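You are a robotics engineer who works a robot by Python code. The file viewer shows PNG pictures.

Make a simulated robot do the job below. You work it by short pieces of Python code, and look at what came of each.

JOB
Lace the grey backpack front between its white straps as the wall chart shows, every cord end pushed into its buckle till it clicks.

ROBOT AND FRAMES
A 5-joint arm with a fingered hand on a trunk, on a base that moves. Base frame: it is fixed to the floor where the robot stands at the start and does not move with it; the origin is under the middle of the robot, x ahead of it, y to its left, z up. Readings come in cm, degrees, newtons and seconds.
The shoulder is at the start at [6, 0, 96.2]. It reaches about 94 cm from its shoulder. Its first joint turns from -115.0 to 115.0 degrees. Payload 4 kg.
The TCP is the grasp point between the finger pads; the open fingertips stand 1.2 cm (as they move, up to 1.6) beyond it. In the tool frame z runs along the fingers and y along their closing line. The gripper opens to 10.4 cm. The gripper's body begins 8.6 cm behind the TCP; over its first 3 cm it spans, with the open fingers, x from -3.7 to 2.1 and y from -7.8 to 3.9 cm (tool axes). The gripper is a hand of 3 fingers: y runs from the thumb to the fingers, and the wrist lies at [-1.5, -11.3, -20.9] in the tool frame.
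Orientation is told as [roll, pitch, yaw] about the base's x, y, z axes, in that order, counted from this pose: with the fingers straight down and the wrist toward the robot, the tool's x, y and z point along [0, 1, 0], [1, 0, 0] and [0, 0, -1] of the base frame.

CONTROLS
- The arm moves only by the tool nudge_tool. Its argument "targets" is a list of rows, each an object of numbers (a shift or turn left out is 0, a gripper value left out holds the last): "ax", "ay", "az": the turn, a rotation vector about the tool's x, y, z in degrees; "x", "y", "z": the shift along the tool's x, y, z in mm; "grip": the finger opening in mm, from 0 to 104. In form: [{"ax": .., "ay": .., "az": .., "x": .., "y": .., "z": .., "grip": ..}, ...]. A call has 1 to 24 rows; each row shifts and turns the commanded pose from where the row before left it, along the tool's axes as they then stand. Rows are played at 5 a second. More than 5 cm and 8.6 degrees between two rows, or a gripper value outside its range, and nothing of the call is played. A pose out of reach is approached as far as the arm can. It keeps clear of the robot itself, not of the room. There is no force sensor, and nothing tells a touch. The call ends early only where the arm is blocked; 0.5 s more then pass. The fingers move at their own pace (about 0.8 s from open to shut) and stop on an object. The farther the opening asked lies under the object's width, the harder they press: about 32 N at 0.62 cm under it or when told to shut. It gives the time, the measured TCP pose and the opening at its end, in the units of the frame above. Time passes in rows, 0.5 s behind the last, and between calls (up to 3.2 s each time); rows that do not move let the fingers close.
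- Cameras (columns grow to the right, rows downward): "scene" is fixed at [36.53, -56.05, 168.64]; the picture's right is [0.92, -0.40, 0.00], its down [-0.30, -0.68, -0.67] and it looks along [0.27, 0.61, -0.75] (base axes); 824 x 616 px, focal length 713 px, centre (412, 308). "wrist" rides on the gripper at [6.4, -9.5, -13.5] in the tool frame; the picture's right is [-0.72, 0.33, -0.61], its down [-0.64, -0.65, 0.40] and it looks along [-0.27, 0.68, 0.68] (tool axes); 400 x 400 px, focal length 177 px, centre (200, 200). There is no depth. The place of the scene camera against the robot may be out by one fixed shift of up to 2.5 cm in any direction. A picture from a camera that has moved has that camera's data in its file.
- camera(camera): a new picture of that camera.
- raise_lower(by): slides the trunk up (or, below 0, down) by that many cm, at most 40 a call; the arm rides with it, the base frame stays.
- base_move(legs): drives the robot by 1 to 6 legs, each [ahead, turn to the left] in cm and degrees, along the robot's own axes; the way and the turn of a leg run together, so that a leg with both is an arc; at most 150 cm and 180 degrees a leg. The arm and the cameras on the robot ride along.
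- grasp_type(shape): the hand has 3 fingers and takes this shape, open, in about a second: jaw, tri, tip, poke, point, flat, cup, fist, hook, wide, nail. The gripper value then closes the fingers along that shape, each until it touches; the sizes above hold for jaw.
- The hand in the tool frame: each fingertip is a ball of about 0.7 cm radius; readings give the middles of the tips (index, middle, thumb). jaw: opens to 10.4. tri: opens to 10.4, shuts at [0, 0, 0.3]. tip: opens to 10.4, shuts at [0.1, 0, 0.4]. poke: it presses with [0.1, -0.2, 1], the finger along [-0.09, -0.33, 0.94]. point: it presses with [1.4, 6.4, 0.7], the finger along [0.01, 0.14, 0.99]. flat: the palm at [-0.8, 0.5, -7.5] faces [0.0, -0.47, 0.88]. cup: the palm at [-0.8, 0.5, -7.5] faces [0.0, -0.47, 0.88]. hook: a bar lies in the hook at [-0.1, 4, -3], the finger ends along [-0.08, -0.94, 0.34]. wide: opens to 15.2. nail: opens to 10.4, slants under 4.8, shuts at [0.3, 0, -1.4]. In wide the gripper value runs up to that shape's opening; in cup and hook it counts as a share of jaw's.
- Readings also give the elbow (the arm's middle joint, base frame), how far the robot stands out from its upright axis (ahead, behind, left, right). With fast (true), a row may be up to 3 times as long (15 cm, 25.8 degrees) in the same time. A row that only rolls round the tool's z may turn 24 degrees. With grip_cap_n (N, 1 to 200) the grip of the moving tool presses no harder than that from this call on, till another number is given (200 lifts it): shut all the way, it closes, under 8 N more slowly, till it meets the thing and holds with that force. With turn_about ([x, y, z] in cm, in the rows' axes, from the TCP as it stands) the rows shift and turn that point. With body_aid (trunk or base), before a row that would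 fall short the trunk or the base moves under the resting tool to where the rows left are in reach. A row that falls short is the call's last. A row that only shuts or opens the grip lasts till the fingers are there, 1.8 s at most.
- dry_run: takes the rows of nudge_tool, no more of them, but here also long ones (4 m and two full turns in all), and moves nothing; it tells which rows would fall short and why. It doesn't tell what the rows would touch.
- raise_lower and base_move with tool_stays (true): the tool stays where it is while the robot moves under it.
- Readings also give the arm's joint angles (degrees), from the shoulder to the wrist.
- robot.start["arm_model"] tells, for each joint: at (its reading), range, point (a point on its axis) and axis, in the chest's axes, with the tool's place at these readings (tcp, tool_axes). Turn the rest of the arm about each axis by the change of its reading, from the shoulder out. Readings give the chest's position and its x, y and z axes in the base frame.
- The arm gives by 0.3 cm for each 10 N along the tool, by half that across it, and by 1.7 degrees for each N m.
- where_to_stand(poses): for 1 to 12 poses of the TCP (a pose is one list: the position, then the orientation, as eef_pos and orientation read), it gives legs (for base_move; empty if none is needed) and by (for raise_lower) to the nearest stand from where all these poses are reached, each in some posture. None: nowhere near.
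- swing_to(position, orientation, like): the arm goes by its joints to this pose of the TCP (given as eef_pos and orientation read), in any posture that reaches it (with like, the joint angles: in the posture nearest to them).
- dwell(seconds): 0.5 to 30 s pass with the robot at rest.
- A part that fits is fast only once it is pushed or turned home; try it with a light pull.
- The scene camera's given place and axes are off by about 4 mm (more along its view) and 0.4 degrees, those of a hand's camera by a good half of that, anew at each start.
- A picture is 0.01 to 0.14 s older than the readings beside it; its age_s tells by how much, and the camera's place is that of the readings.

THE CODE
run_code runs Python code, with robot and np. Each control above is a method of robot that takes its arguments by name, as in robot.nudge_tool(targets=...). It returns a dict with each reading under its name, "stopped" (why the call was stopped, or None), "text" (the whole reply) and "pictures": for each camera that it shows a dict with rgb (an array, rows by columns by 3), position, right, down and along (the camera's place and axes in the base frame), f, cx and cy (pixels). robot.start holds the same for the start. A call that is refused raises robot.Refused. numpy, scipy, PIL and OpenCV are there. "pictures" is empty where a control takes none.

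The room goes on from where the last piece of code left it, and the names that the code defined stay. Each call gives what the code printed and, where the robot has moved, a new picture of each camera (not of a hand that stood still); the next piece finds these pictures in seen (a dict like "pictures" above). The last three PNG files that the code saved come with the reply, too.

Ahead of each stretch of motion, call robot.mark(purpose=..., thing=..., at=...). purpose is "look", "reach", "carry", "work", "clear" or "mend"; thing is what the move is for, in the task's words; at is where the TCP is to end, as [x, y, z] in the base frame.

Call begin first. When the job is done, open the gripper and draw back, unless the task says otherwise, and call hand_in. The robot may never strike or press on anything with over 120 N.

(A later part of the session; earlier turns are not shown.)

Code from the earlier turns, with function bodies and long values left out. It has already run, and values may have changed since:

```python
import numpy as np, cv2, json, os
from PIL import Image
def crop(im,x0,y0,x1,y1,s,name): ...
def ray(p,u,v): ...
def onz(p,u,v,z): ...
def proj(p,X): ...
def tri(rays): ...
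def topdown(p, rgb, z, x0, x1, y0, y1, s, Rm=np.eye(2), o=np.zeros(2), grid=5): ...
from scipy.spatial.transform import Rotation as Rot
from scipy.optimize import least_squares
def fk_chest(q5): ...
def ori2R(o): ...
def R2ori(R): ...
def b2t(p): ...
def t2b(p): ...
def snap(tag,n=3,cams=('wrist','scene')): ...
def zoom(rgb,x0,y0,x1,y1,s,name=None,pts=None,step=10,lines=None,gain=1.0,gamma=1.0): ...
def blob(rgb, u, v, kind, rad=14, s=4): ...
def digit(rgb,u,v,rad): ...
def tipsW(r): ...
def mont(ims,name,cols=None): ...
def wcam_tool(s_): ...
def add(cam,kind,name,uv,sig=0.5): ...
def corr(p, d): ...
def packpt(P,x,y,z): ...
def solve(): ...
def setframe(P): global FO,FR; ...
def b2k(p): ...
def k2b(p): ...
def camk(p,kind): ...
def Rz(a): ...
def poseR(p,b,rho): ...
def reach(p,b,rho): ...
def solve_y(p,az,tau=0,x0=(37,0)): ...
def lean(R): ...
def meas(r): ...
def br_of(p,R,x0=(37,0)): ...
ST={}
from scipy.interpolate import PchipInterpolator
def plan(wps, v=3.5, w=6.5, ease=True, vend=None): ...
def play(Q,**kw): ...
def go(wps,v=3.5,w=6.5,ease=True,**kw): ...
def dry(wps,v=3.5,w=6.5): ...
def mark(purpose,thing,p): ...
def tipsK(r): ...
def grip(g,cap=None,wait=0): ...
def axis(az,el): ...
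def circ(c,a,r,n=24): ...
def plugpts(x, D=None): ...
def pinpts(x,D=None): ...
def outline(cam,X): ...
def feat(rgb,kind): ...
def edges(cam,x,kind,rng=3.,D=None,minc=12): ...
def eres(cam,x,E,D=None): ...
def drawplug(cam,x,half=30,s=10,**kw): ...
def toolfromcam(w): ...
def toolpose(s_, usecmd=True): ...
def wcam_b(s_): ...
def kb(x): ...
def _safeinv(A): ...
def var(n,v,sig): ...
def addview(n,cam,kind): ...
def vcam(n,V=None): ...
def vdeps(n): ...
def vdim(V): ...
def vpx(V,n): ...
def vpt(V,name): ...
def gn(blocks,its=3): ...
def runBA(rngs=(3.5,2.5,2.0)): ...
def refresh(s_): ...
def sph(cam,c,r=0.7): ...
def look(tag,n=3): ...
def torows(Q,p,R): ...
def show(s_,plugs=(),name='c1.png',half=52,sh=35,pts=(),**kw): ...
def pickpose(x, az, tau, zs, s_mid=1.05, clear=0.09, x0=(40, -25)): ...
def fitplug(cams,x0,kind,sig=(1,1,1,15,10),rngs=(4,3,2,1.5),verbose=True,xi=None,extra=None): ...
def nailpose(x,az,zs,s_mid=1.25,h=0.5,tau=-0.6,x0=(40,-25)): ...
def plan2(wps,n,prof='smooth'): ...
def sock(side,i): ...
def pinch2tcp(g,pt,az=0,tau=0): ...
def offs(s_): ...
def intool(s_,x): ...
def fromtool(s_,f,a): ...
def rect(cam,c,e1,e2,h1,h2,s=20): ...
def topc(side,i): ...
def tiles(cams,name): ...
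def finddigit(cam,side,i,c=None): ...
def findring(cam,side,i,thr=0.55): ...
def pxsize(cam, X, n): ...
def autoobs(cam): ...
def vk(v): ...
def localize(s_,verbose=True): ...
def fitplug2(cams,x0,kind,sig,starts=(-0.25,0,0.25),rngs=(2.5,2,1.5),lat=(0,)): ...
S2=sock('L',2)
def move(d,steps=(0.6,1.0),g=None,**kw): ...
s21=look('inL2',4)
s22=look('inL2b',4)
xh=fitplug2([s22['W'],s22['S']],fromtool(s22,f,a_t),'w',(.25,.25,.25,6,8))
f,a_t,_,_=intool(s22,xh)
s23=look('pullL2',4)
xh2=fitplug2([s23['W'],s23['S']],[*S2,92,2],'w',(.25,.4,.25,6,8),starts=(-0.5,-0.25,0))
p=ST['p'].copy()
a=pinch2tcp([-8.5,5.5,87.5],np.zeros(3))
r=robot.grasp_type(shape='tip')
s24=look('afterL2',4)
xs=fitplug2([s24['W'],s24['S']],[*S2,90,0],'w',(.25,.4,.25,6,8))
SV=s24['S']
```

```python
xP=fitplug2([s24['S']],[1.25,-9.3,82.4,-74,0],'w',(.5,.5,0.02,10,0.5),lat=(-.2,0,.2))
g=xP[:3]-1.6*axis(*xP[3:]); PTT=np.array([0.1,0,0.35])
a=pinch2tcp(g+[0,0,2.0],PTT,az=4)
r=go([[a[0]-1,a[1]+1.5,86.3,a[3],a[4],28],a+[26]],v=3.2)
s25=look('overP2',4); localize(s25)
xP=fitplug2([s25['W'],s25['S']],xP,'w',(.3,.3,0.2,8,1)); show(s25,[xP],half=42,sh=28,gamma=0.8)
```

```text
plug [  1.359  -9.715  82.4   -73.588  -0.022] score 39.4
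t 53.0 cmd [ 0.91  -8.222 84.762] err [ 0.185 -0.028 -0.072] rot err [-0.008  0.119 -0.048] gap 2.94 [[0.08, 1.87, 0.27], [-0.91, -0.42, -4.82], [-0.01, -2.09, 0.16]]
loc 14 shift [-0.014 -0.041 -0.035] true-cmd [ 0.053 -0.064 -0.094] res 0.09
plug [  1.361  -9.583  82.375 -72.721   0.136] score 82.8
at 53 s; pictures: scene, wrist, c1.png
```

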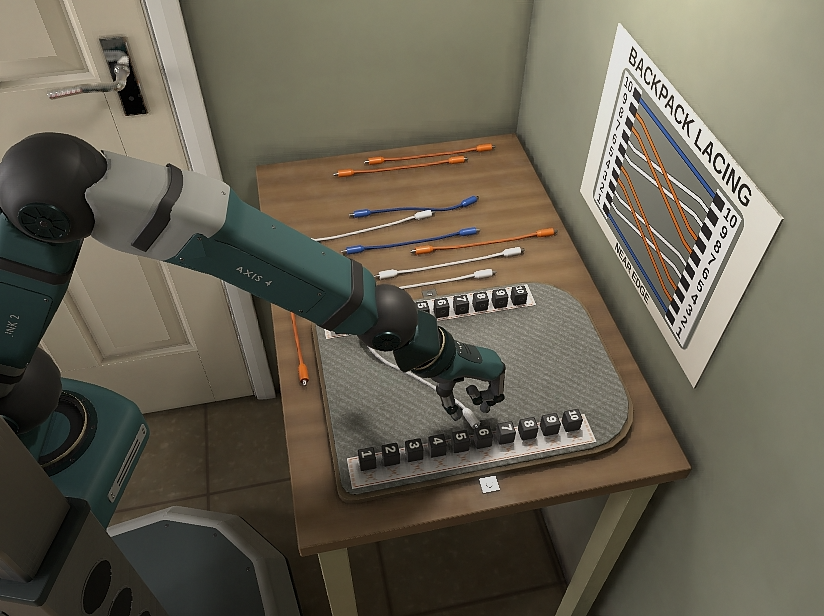

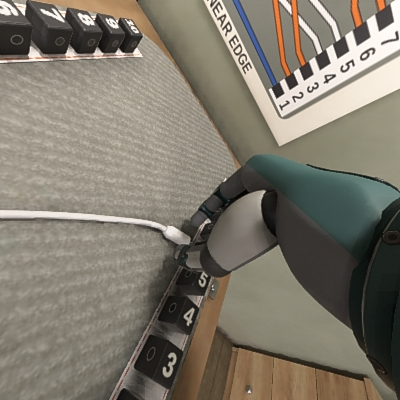

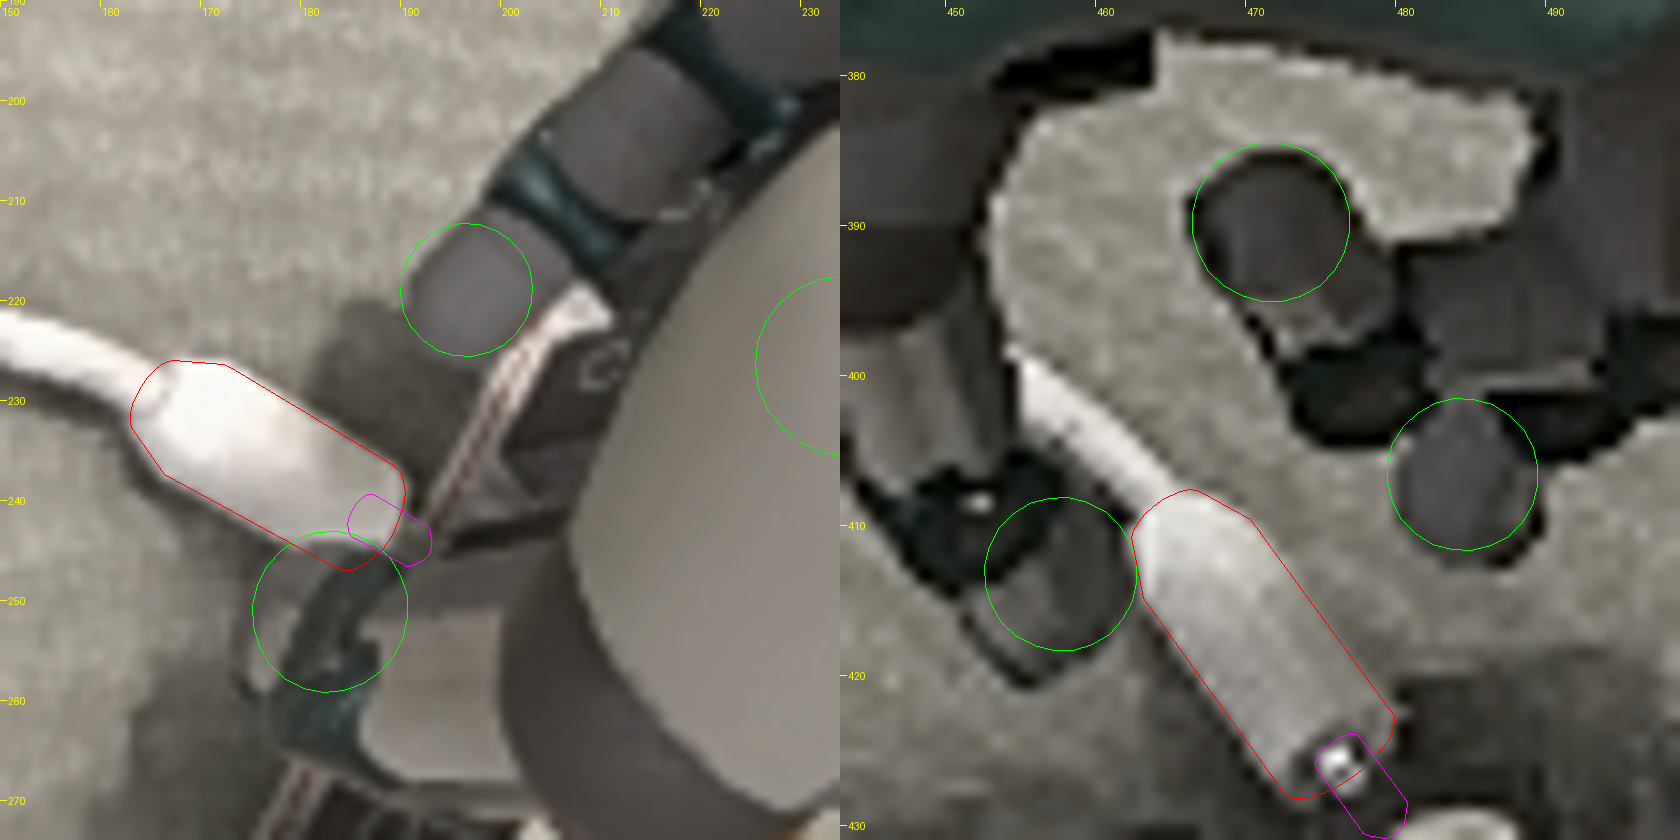

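```python
ZC=81.76; OFF=np.array([0.06,-0.06,0.0])   # true minus commanded, in free air
PTT=np.array([0.05,-0.05,0.27])
g=xP[:3]-1.6*axis(*xP[3:]); g[2]=ZC+0.64
a=pinch2tcp(g-OFF,PTT,az=4,tau=-2.5); print(a,lean(poseR(a[:3],a[3],a[4])))
r=play([[a[0],a[1],a[2]+dz,a[3],a[4],26] for dz in (1.2,0.45,0.12,0)])
print(tipsK(r))
def shut(cap,g=0,maxwait=3):
    r=grip(g,cap=cap)
    for i in range(maxwait):
        T=np.array(r['fingertips'])
        if np.linalg.norm(T[0]-T[2])<2.62: break
        r=grip(g)
    return r
r=shut(8)
s26=look('shutP2',4); localize(s26); print(s26['T'])
xP_=fitplug2([s26['W'],s26['S']],[*(g+1.6*axis(-83,0))[:2],82.38,-83,0],'w',(.3,.3,0.05,8,1)); print(intool(s26,xP_)); show(s26,[xP_],half=42,sh=28,gamma=0.8)
```

```text
[np.float64(0.86433687902635), np.float64(-7.996836725065025), np.float64(82.67648262928142), np.float64(40.51095563890629), np.float64(-14.985152140128214)] -9.669494418073198
t 53.9 cmd [ 0.864 -7.997 82.676] err [0.224 0.042 0.294] rot err [-0.073 -0.028  0.166] gap 2.41 [[0.05, 2.0, 0.58], [-0.91, -0.36, -4.68], [-0.02, -2.11, 0.36]]
[[ 3.111 -7.868 82.481]
 [ 0.521 -8.102 87.715]
 [-0.994 -8.176 82.523]]
t 55.6 cmd [ 0.864 -7.997 82.676] err [ 0.172 -0.009  0.254] rot err [ 0.107 -0.023  0.034] gap 0.64 [[0.12, 0.74, 0.43], [-0.91, -0.37, -5.17], [-0.08, -1.55, 0.28]]
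loc 12 shift [-0.073 -0.117  0.006] true-cmd [ 0.003 -0.069  0.304] res 0.09
[[ 1.621 -7.969 82.569]
 [ 0.276 -8.126 88.21 ]
 [-0.657 -8.298 82.653]]
plug [  0.916  -9.803  82.375 -81.87    0.286] score 39.1
(array([-1.609, -0.096,  0.889]), array([-0.983,  0.073,  0.167]), np.float64(9.634861802447565), np.float64(175.73649970602202))
at 56 s; pictures: scene, wrist, c1.png
```

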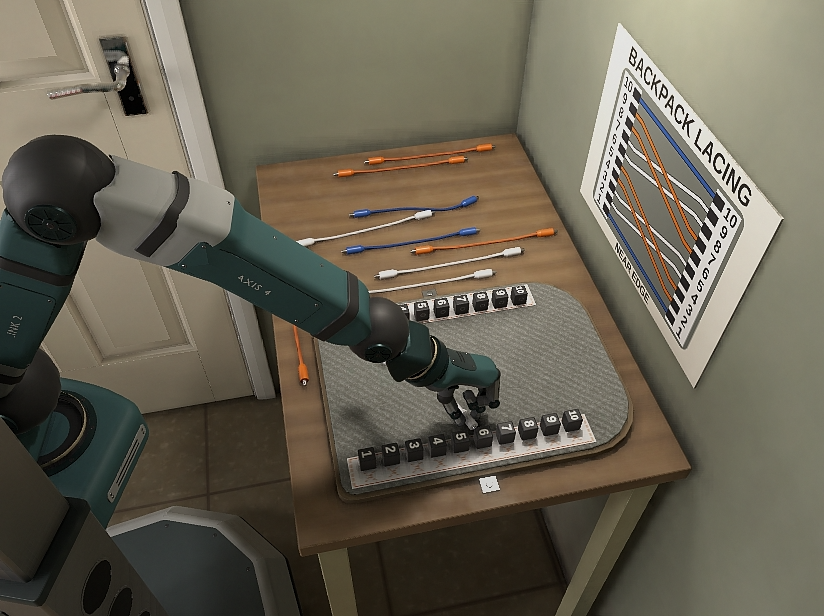

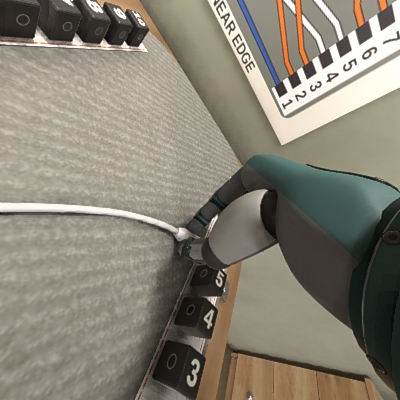

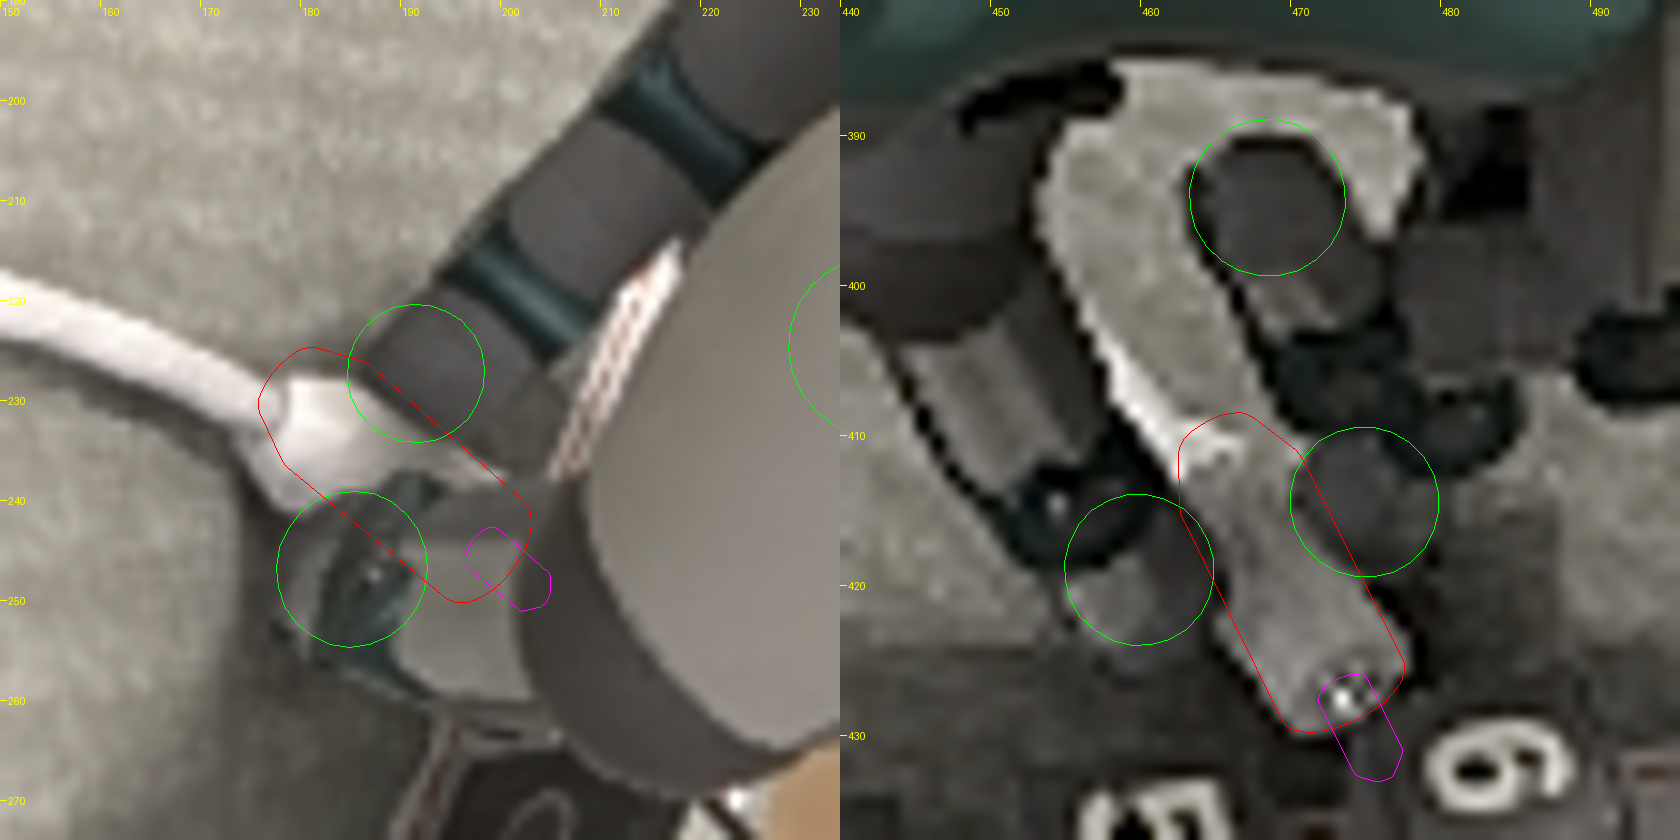

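```python
mark('carry','white cord end, right buckle 4',[-4.8,-8,83.7])
r=move([0,0.1,1.25],steps=(0.12,0.24,0.4,0.7,1.0))
s27=look('liftP2',4); localize(s27); print(s27['T'])
g=(s27['T'][0]+s27['T'][2])/2
xP_=fitplug2([s27['W'],s27['S']],[*(g+1.65*axis(-83,0)-[0,0,0.3]),-83,0],'w',(.3,.3,0.3,8,8),lat=(-.2,0,.2)); print(intool(s27,xP_)); show(s27,[xP_],half=42,sh=28,gamma=0.8)
```

```text
t 57.1 cmd [ 0.864 -7.897 83.926] err [ 0.184 -0.168 -0.076] rot err [-0.124 -0.092 -0.13 ] gap 0.44 [[0.12, 0.74, 0.43], [-0.88, -0.23, -5.75], [0.08, -1.47, 0.33]]
loc 14 shift [ 0.033 -0.056 -0.055] true-cmd [ 0.138 -0.105 -0.114] res 0.07
[[ 1.757 -7.903 83.402]
 [ 0.507 -7.936 89.612]
 [-0.449 -8.079 83.408]]
plug [  1.011  -9.662  83.141 -81.105   2.961] score 51.4
(array([-1.521, -0.137,  0.936]), array([-0.989,  0.088,  0.12 ]), np.float64(6.907942294508183), np.float64(174.92748065273872))
at 57 s; pictures: scene, wrist, c1.png
```

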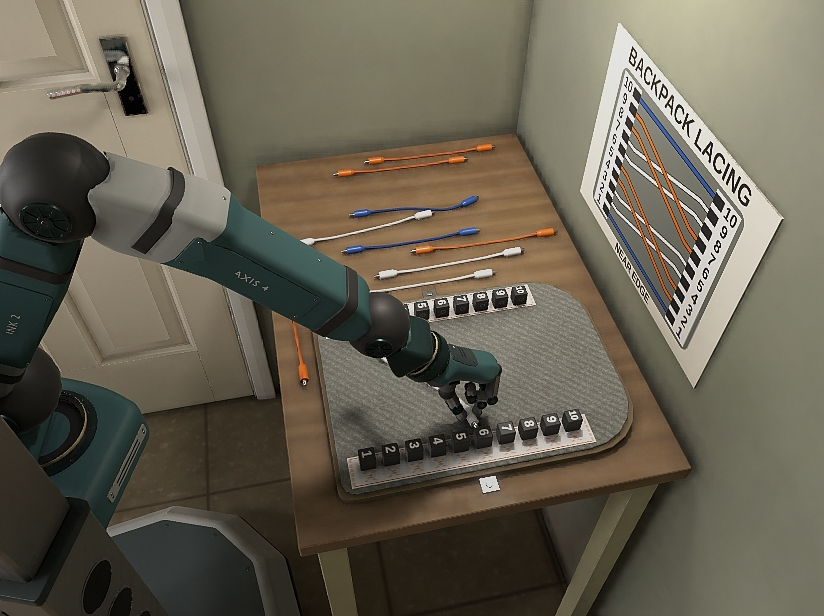

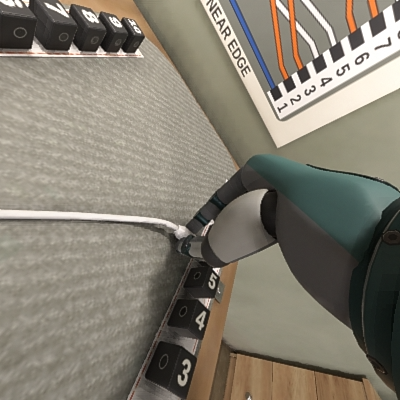

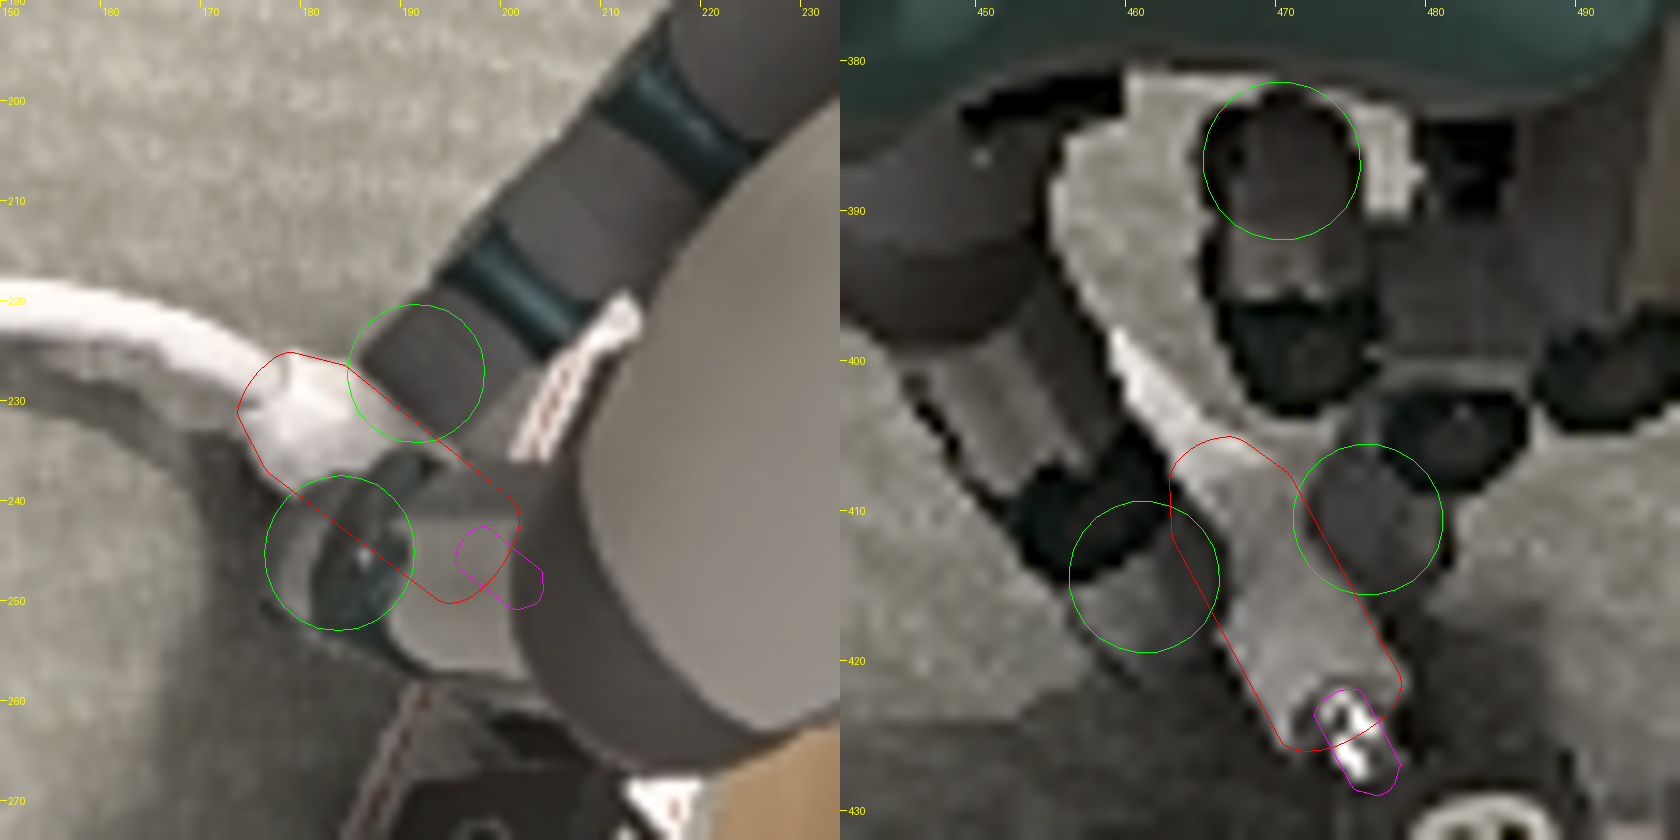

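```python
LP=0.9
def alignpose(tip_target,f,a_t,side,tau=-2.5,wt=0.5):
    d=np.array([0,1. if side=='L' else -1.,0]); tipT=np.array(f)+LP*np.array(a_t); p=np.array(tip_target,float)-OFF
    for i in range(3):
        x=least_squares(lambda x:np.r_[poseR(p,*x)@a_t-d,wt*(poseR(p,*x)[2,1]+np.sin(np.radians(tau)))],[38,0]).x
        R=poseR(p,*x); p=np.array(tip_target)-OFF-R@tipT
    a=R@a_t; print('align: az',round(np.degrees(np.arctan2(a[1],a[0])),1),'el',round(np.degrees(np.arcsin(a[2])),1),'lean',round(lean(R),1),'tau',round(-np.degrees(np.arcsin(R[2,1])),1))
    return [*p,*x]
def plan(wps,v=3.5,w=6.5,ease=True,vend=None):
    K=np.array([np.r_[ST['p'],ST['b'],ST['rho'],ST['grip']]]+[list(a) for a in wps],float)
    d=np.diff(K,axis=0); L=np.maximum(np.maximum(np.linalg.norm(d[:,:3],axis=1)/v,np.hypot(d[:,3],d[:,4])/w),1e-3)
    t=np.r_[0,np.cumsum(L)]; f=PchipInterpolator(t,K)
    tt=np.linspace(0,t[-1],300); Q=f(tt); Rs=Rot.from_matrix([poseR(q[:3],q[3],q[4]) for q in Q])
    ds=np.maximum(np.linalg.norm(np.diff(Q[:,:3],axis=0),axis=1)/v,np.degrees((Rs[:-1].inv()*Rs[1:]).magnitude())/w)+1e-9
    s=np.r_[0,np.cumsum(ds)]
    if ease and s[-1]>1.5:
        n=int(np.ceil(s[-1]+1.2)); wt=np.ones(n); wt[0]=0.55; wt[-1]=0.35
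        if n>3: wt[-2]=0.8
        while wt.sum()<s[-1]: wt=np.insert(wt,1,1.)
    else: wt=np.ones(max(1,int(np.ceil(s[-1]-1e-6))))
    ti=np.interp(np.cumsum(wt)/wt.sum()*s[-1],s,tt); out=f(ti)
    out[:,5]=K[np.clip(np.searchsorted(t,ti-1e-9),1,len(K)-1),5]   # the opening changes in one step
    return out
def plan2(wps,n,prof='smooth'):
    Q=plan(wps,v=0.25,w=0.5,ease=False); Q=np.r_[[np.r_[ST['p'],ST['b'],ST['rho'],Q[0,5]]],Q]
    u=np.arange(1,n+1)/n
    s={'smooth':u-np.sin(2*np.pi*u)/(2*np.pi),'cos':(1-np.cos(np.pi*u))/2,'lin':u,'out':np.sin(np.pi*u/2),'in':1-np.cos(np.pi*u/2)}[prof]
    out=np.stack([np.interp(s*(len(Q)-1),np.arange(len(Q)),Q[:,k]) for k in range(6)],1); out[:,5]=Q[np.round(s*(len(Q)-1)).astype(int),5]
    rows,_,_=torows(out,ST['p'],ST['R'])
    m=max(np.linalg.norm([r.get(k,0) for k in 'xyz']) for r in rows); a=max(np.linalg.norm([r.get(k,0) for k in('ax','ay','az')]) for r in rows)
    if m>49 or a>8.4: return plan2(wps,n+1,prof)
    return out
OFF=np.array([0.08,-0.07,-0.07])
f,a_t,_,_=intool(s27,xP_); SR=sock('R',4); print(SR)
a=alignpose(SR+[0,0.3,0],f,a_t,'R')
p=ST['p']
r=play(plan2([[p[0]-2.2,a[1]+0.7,a[2],(a[3]+ST['b'])/2,(a[4]+ST['rho'])/2,0],[a[0]+0.15,a[1]+0.55,a[2],a[3],a[4],0],a+[0]],7,'cos'))
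s28=look('preR4',4); localize(s28)
xh=fitplug2([s28['W'],s28['S']],fromtool(s28,f,a_t),'w',(.2,.2,.2,5,5),lat=(-.15,0,.15)); print(intool(s28,xh)); print('tip-socket',xh[:3]+LP*axis(*xh[3:])-SR)
show(s28,[xh],pts=[SR],half=35,sh=24,gamma=0.7)
```

```text
[ -4.829 -10.999  83.294]
align: az -88.5 el -1.8 lean -4.8 tau -3.7
t 59.0 cmd [-4.745 -8.145 84.206] err [ 0.134  0.045 -0.086] rot err [0.026 0.058 0.04 ] gap 0.43 [[0.12, 0.74, 0.43], [-0.88, -0.23, -5.75], [0.07, -1.38, 0.37]]
loc 12 shift [ 0.026 -0.061 -0.012] true-cmd [ 0.102 -0.04  -0.029] res 0.07
plug [ -4.815  -9.805  83.361 -86.358  -3.719] score 48.2
(array([-1.553, -0.122,  0.945]), array([-0.98 ,  0.122,  0.157]), np.float64(9.03568383995907), np.float64(172.88158192339066))
tip-socket [0.071 0.298 0.009]
at 59 s; pictures: scene, wrist, c1.png
```

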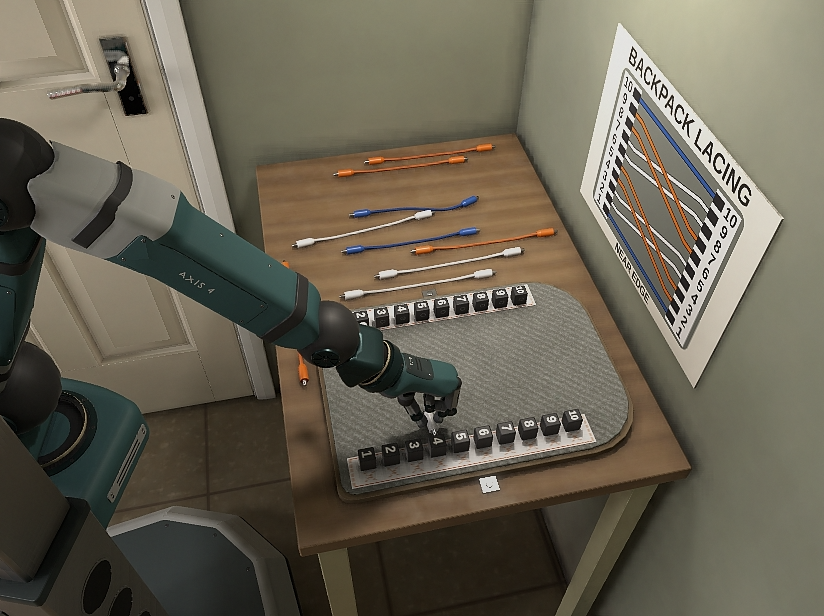

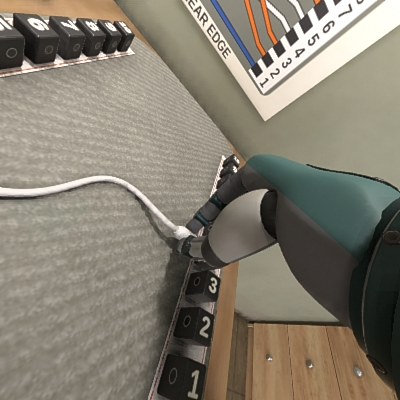

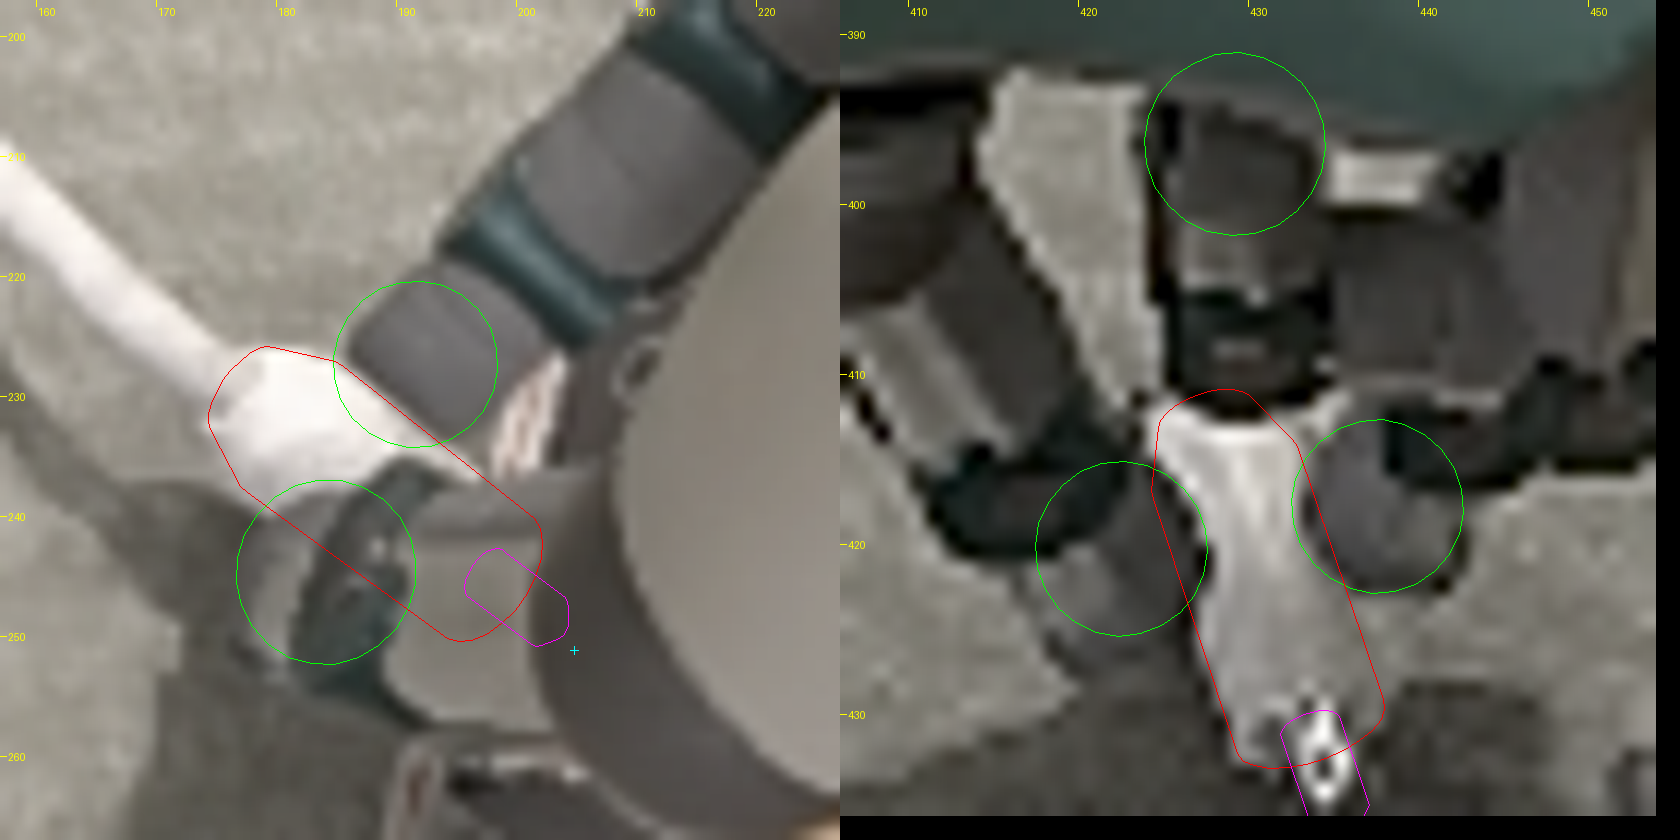

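```python
def show(s_,plugs=(),name='c1.png',half=36,sh=26,pts=(),**kw):
    T=s_['T']; m=(T[0]+T[2])/2 if not plugs else np.array(plugs[0][:3])-1.0*axis(*plugs[0][3:]); ims=[]
    for cam,h in ((s_['W'],half),(s_['S'],sh)):
        cc=proj(cam,m).round(); L=[(sph(cam,t),(0,255,0)) for t in T[[0,2]]]
        for x in plugs: L+=[(outline(cam,plugpts(x)),(255,0,0)),(outline(cam,pinpts(x)),(255,0,255))]
        ims.append(zoom(cam['rgb'],cc[0]-h,cc[1]-h,cc[0]+h,cc[1]+h,720//(2*h),lines=L,pts=[(*proj(cam,X),(0,255,255)) for X in pts],**dict(dict(gamma=0.75),**kw)))
    mont(ims,name)
mark('work','white cord end, right buckle 4',[-4.8,-9.7,84.2])
f,a_t,_,_=intool(s28,xh)
p=ST['p'].copy(); b,rho=ST['b'],ST['rho']
r=move([-0.07,-0.85,0],steps=(0.3,0.65,1.0))
s29=look('midR4',2); localize(s29)
xh=fitplug2([s29['W'],s29['S']],fromtool(s29,f,a_t),'w',(.2,.3,.2,5,5)); print(intool(s29,xh)); print('face-socket',xh[:3]-SR)
show(s29,[xh],pts=[SR],name='c2.png')
if abs(xh[1]-SR[1])<0.7:
    r=move([0,-0.8,0],steps=(0,0.3,0.6,0.85,1.0),grip_cap_n=28)
    s30=look('inR4',3); localize(s30)
    xh=fitplug2([s30['W'],s30['S']],fromtool(s30,f+[0.4,0,0],a_t),'w',(.2,.3,.2,5,5)); print(intool(s30,xh)); print('face-socket',xh[:3]-SR)
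    show(s30,[xh],pts=[SR])
```

```text
t 60.0 cmd [-4.815 -8.995 84.206] err [ 0.092  0.068 -0.056] rot err [ 0.008  0.088 -0.159] gap 0.0 [[0.13, 0.39, 0.45], [-0.85, -0.56, -5.2], [-0.01, -0.81, 0.29]]
loc 12 shift [-0.067 -0.043 -0.056] true-cmd [ 0.045 -0.04  -0.036] res 0.09
plug [ -4.94  -10.932  83.198 -86.67   -3.246] score 29.2
(array([-1.802, -0.109,  1.146]), array([-0.98 ,  0.119,  0.16 ]), np.float64(9.179348341299534), np.float64(173.10027762615354))
face-socket [-0.111  0.067 -0.096]
t 61.5 cmd [-4.815 -9.795 84.206] err [ 0.215  0.138 -0.036] rot err [0.027 0.039 0.04 ] gap 0.0 [[0.2, 0.13, 0.43], [-0.94, -0.3, -5.79], [-0.39, -0.37, 0.2]]
loc 14 shift [-0.058 -0.029 -0.053] true-cmd [ 0.023  0.026 -0.047] res 0.13
plug [ -5.036 -10.605  83.295 -85.317  -0.144] score 30.8
(array([-0.754, -0.243,  0.937]), array([-0.982,  0.146,  0.118]), np.float64(6.791173924294279), np.float64(171.54977392571953))
face-socket [-0.206  0.394  0.001]
at 61 s; pictures: scene, wrist, c2.png, c1.png
```

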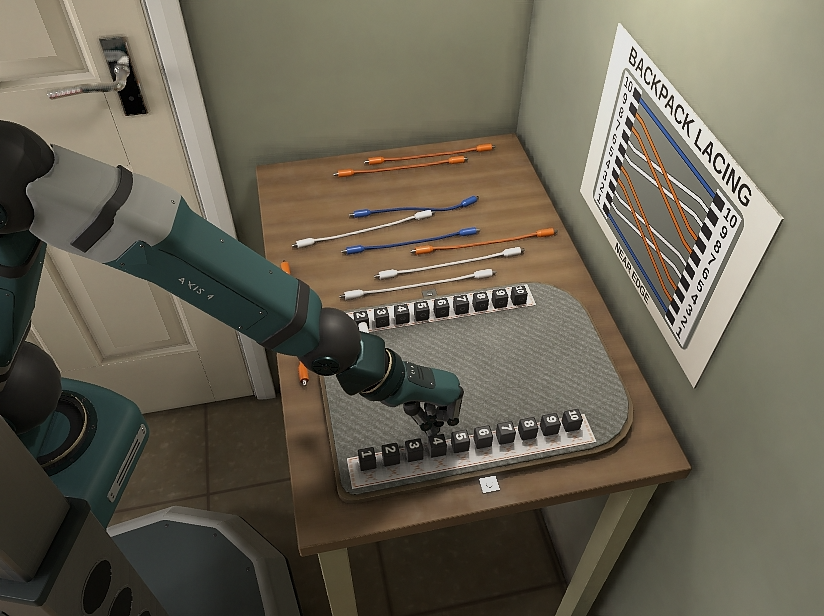

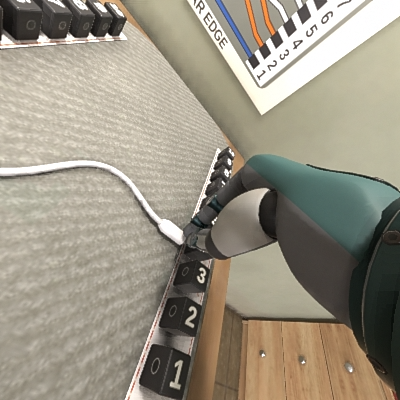

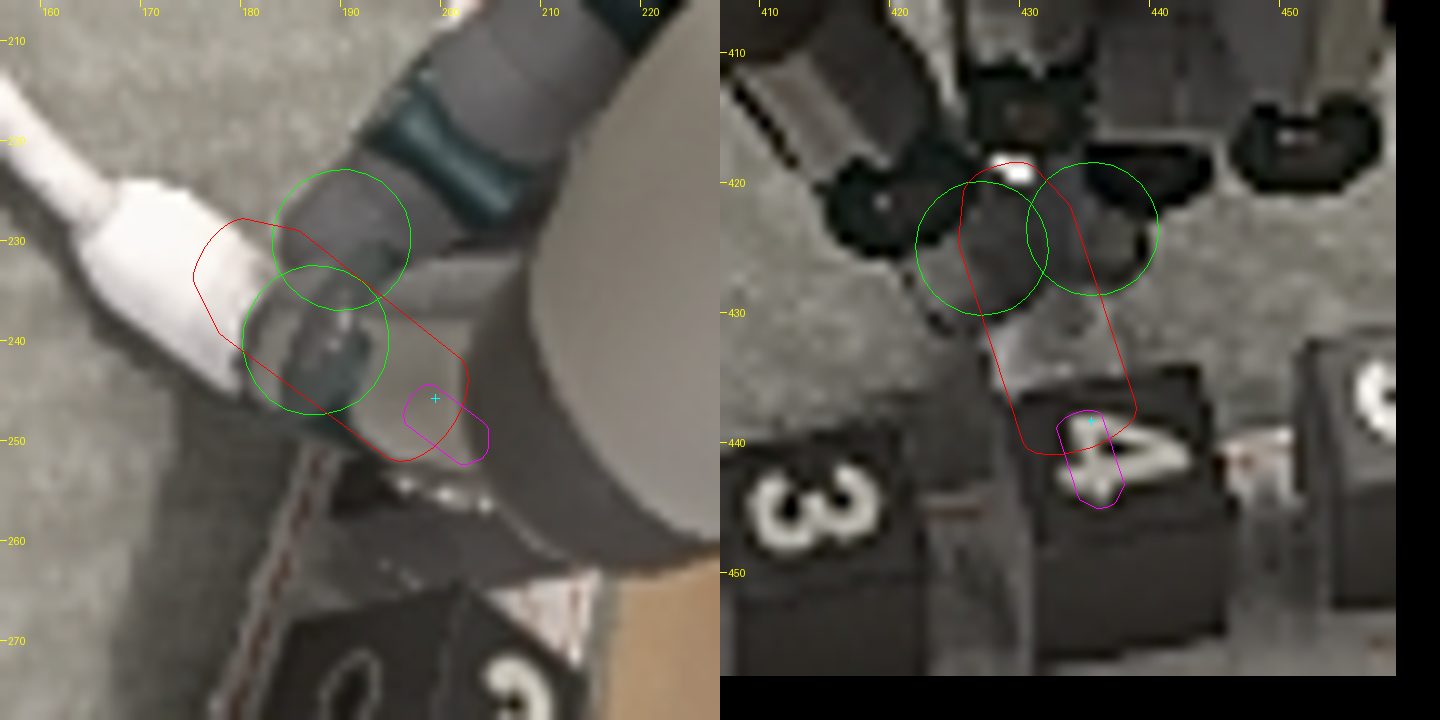

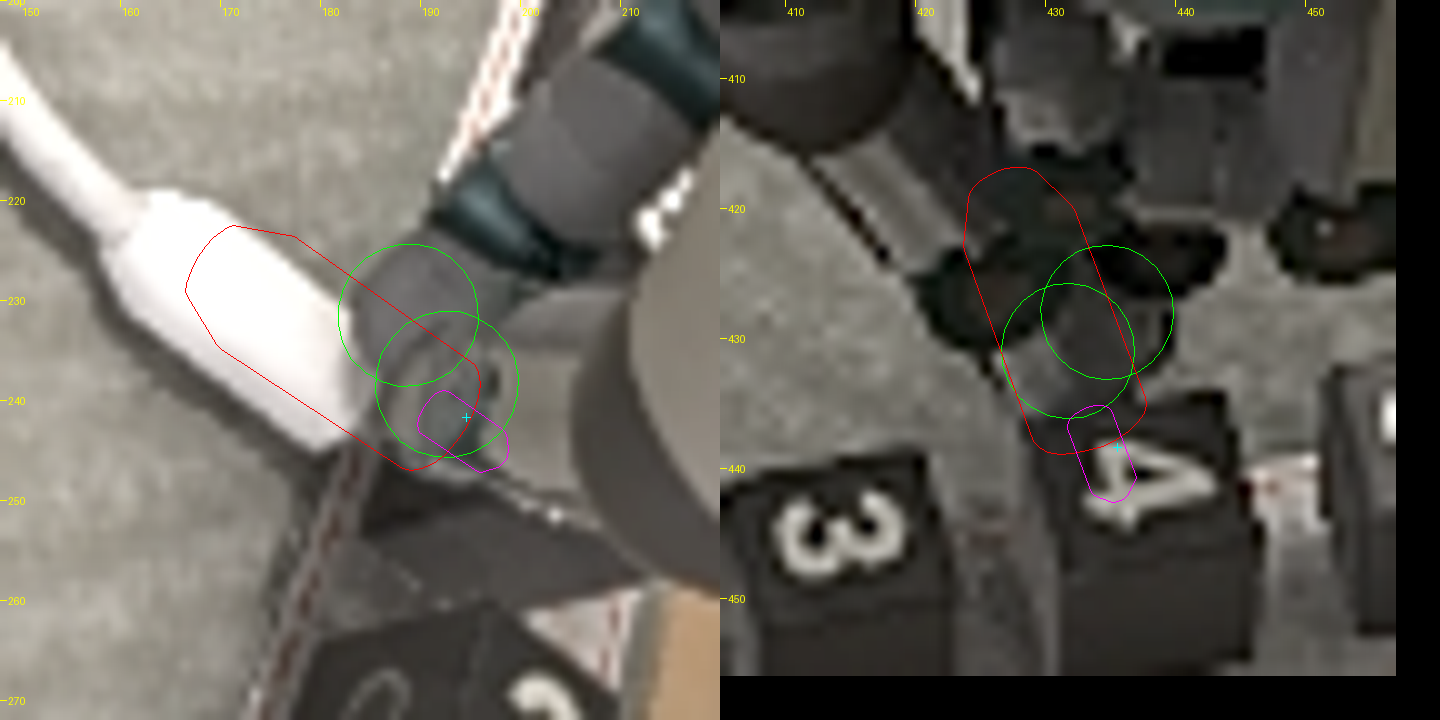

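```python
xP=fitplug2([s30['W'],s29['W']],[-4.9,-10.0,82.38,-88,0],'w',(.4,.4,0.02,8,0.5),lat=(-.2,0,.2))
g=xP[:3]-1.7*axis(*xP[3:])
mark('mend','white cord end',g)
PTT=np.array([0.03,-0.05,0.42])
a=pinch2tcp(g+[0,0,1.35]-OFF,PTT,az=xP[3]+90,tau=-3)
r=play([[a[0],a[1]-0.5,a[2]+0.1,a[3],a[4],26],a+[26],a+[26],a+[26]])
s31=look('overP2b',3); localize(s31)
xP=fitplug2([s31['W'],s31['S'],s30['W']],xP,'w',(.3,.3,0.1,8,1)); show(s31,[xP]); print(s31['T'])
```

```text
plug [ -4.931 -10.04   82.386 -90.698  -0.06 ] score 78.4
t 62.6 cmd [-4.962 -8.249 84.23 ] err [ 0.054 -0.104 -0.17 ] rot err [ 0.094  0.076 -0.059] gap 2.67 [[0.0, 2.0, 0.47], [-0.87, -0.41, -4.64], [0.06, -2.05, 0.28]]
loc 13 shift [-0.02  -0.032 -0.038] true-cmd [ 0.032 -0.052 -0.037] res 0.07
plug [ -4.903 -10.05   82.398 -90.503   0.164] score 111.5
[[-2.91  -8.383 83.83 ]
 [-5.584 -8.581 88.879]
 [-6.962 -8.252 83.804]]
at 63 s; pictures: scene, wrist, c1.png
```

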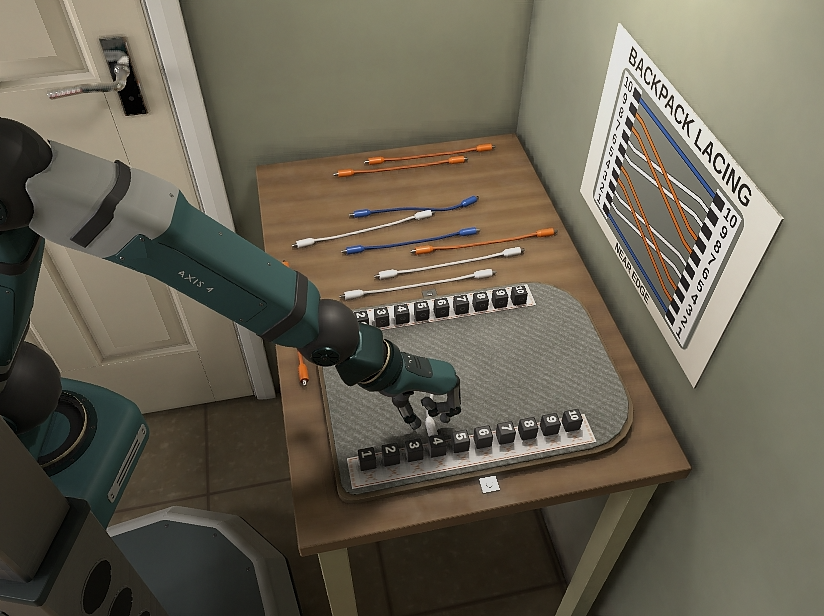

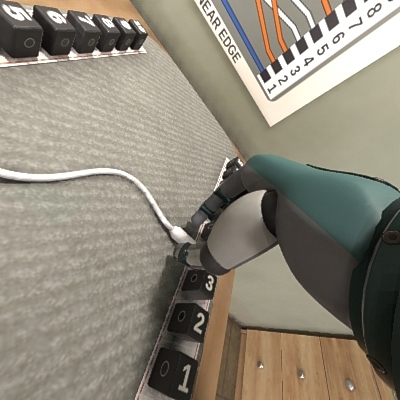

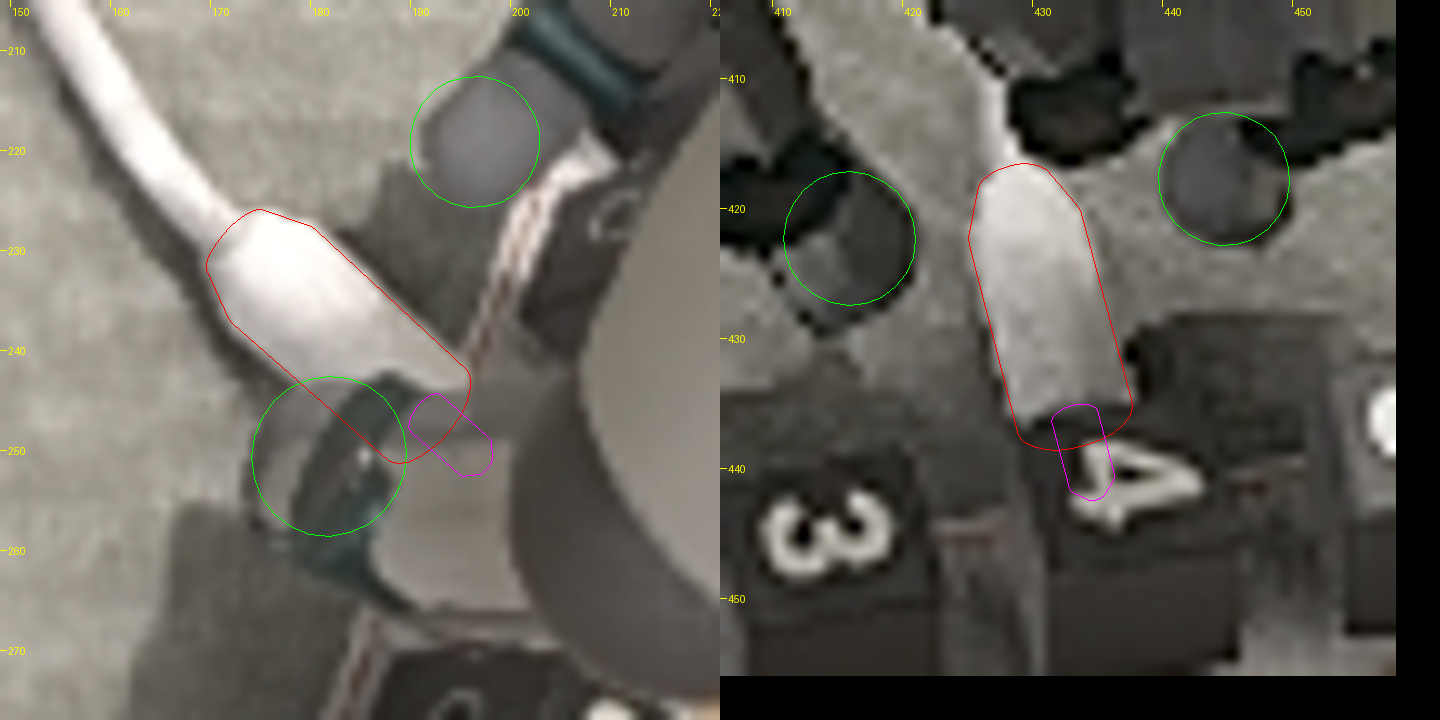

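```python
g=xP[:3]-1.7*axis(*xP[3:]); g[2]=82.46
OFF=np.array([0.04,-0.05,-0.07])
a=pinch2tcp(g-OFF+[0.1,0,0],np.array([0.03,-0.03,0.38]),az=-1,tau=-3)
r=play([[a[0],a[1],a[2]+dz,a[3],a[4],26] for dz in (0.6,0.15,0)])
r=shut(28)
s32=look('shutP2b',4); localize(s32); print(s32['T'])
xP_=fitplug2([s32['W'],s32['S']],[xP[0]-0.1,xP[1],82.38,-89,0],'w',(.3,.2,0.02,5,0.5),lat=(-.2,0,.2)); print(intool(s32,xP_)); show(s32,[xP_])
```

```text
t 63.3 cmd [-4.818 -8.285 82.912] err [0.17  0.056 0.168] rot err [ 0.057 -0.127 -0.358] gap 2.7 [[0.0, 2.0, 0.47], [-0.87, -0.41, -4.64], [0.06, -2.05, 0.28]]
t 65.0 cmd [-4.818 -8.285 82.912] err [0.157 0.022 0.198] rot err [-0.03  -0.232 -0.247] gap 0.54 [[0.12, 0.68, 0.41], [-0.87, -0.34, -5.13], [0.01, -1.11, 0.16]]
loc 10 shift [-0.105 -0.055 -0.055] true-cmd [ 0.012 -0.041  0.123] res 0.07
[[-4.104 -8.267 82.649]
 [-5.416 -8.543 88.209]
 [-5.906 -8.322 82.818]]
plug [ -4.882 -10.01   82.373 -87.137   0.118] score 39.6
(array([-1.591, -0.09 ,  0.863]), array([-0.99 ,  0.063,  0.125]), np.float64(7.2005986504883746), np.float64(176.38453790373512))
at 65 s; pictures: scene, wrist, c1.png
```

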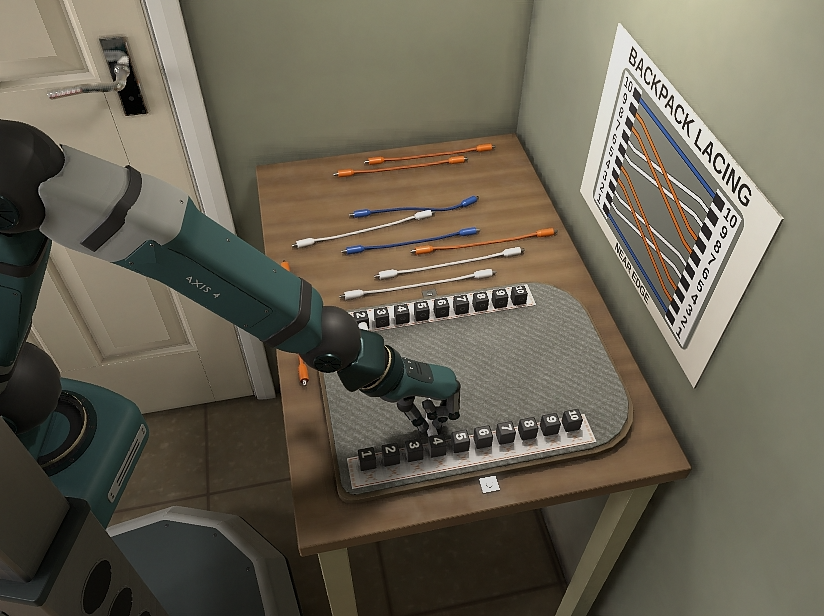

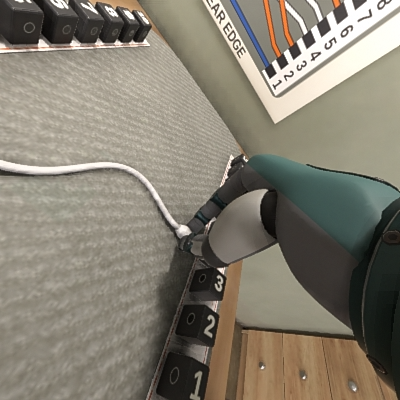

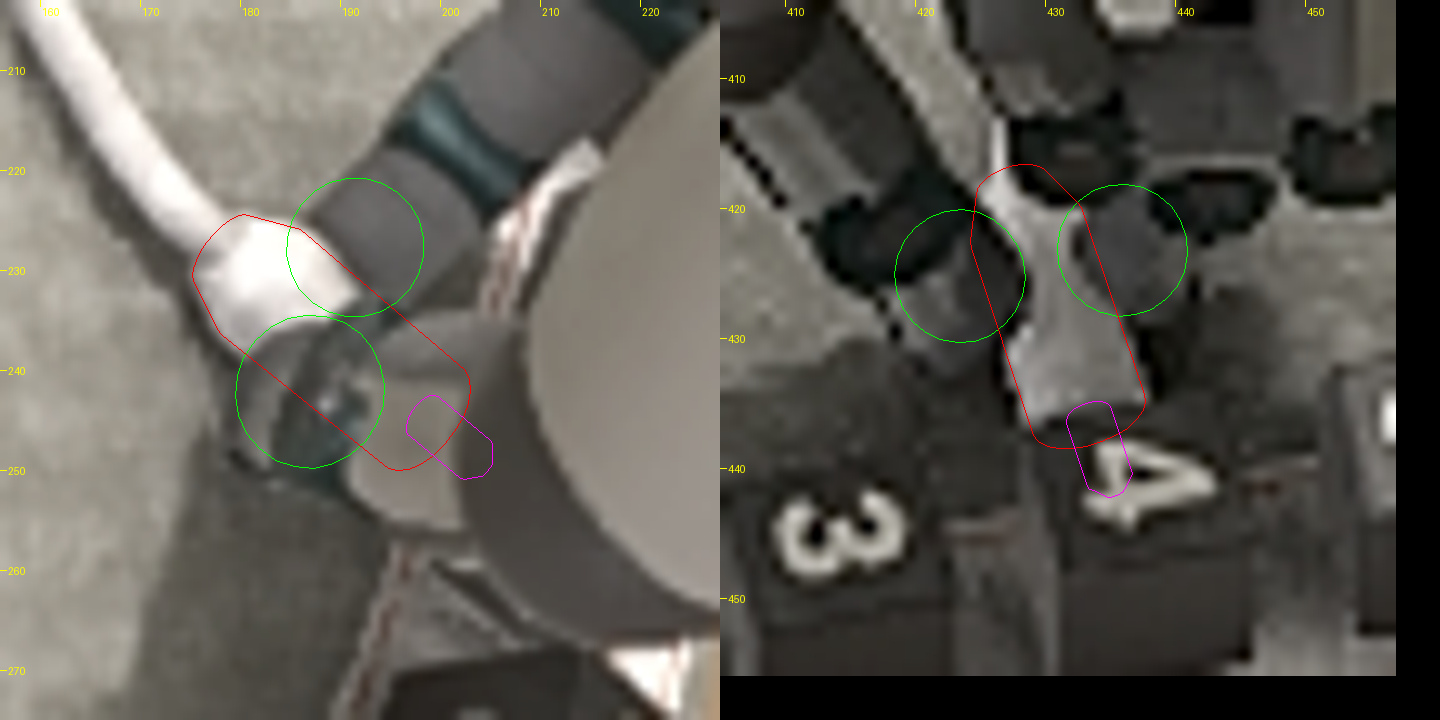

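```python
mark('mend','white cord end',[-4.8,-8.6,81])
r=grip(26)
p=ST['p'].copy()
r=play([[p[0],p[1],p[2]+dz,ST['b'],ST['rho'],26] for dz in (0.7,1.4)])
r=robot.grasp_type(shape='nail'); ST['grip']=104.
r=grip(22)
s33=look('nailP2',4); localize(s33)
xP=fitplug2([s33['W'],s33['S']],xP,'w',(.3,.3,0.02,8,0.5)); show(s33,[xP],half=60,sh=40,gamma=0.55)
```

```text
t 66.3 cmd [-4.818 -8.285 82.912] err [ 0.152 -0.111  0.098] rot err [ 0.057 -0.227 -0.358] gap 2.88 [[-0.05, 2.09, 0.37], [-0.96, -0.42, -4.81], [0.04, -2.32, 0.29]]
t 67.2 cmd [-4.818 -8.285 84.312] err [ 0.125 -0.076 -0.142] rot err [ 0.057 -0.227 -0.358] gap 2.48 [[-0.02, 2.04, 0.41], [-0.91, -0.3, -4.74], [-0.01, -2.13, 0.35]]
t 70.2 cmd [-4.818 -8.285 84.312] err [ 0.137 -0.083 -0.142] rot err [ 0.057 -0.227 -0.358] gap 2.15 [[0.36, 1.67, -1.35], [-0.88, -0.43, -4.69], [0.2, -1.81, -1.51]]
loc 13 shift [-0.009 -0.037 -0.036] true-cmd [ 0.036 -0.064 -0.09 ] res 0.26
plug [ -4.903 -10.005  82.388 -89.083   0.336] score 65.0
at 70 s; pictures: scene, wrist, c1.png
```

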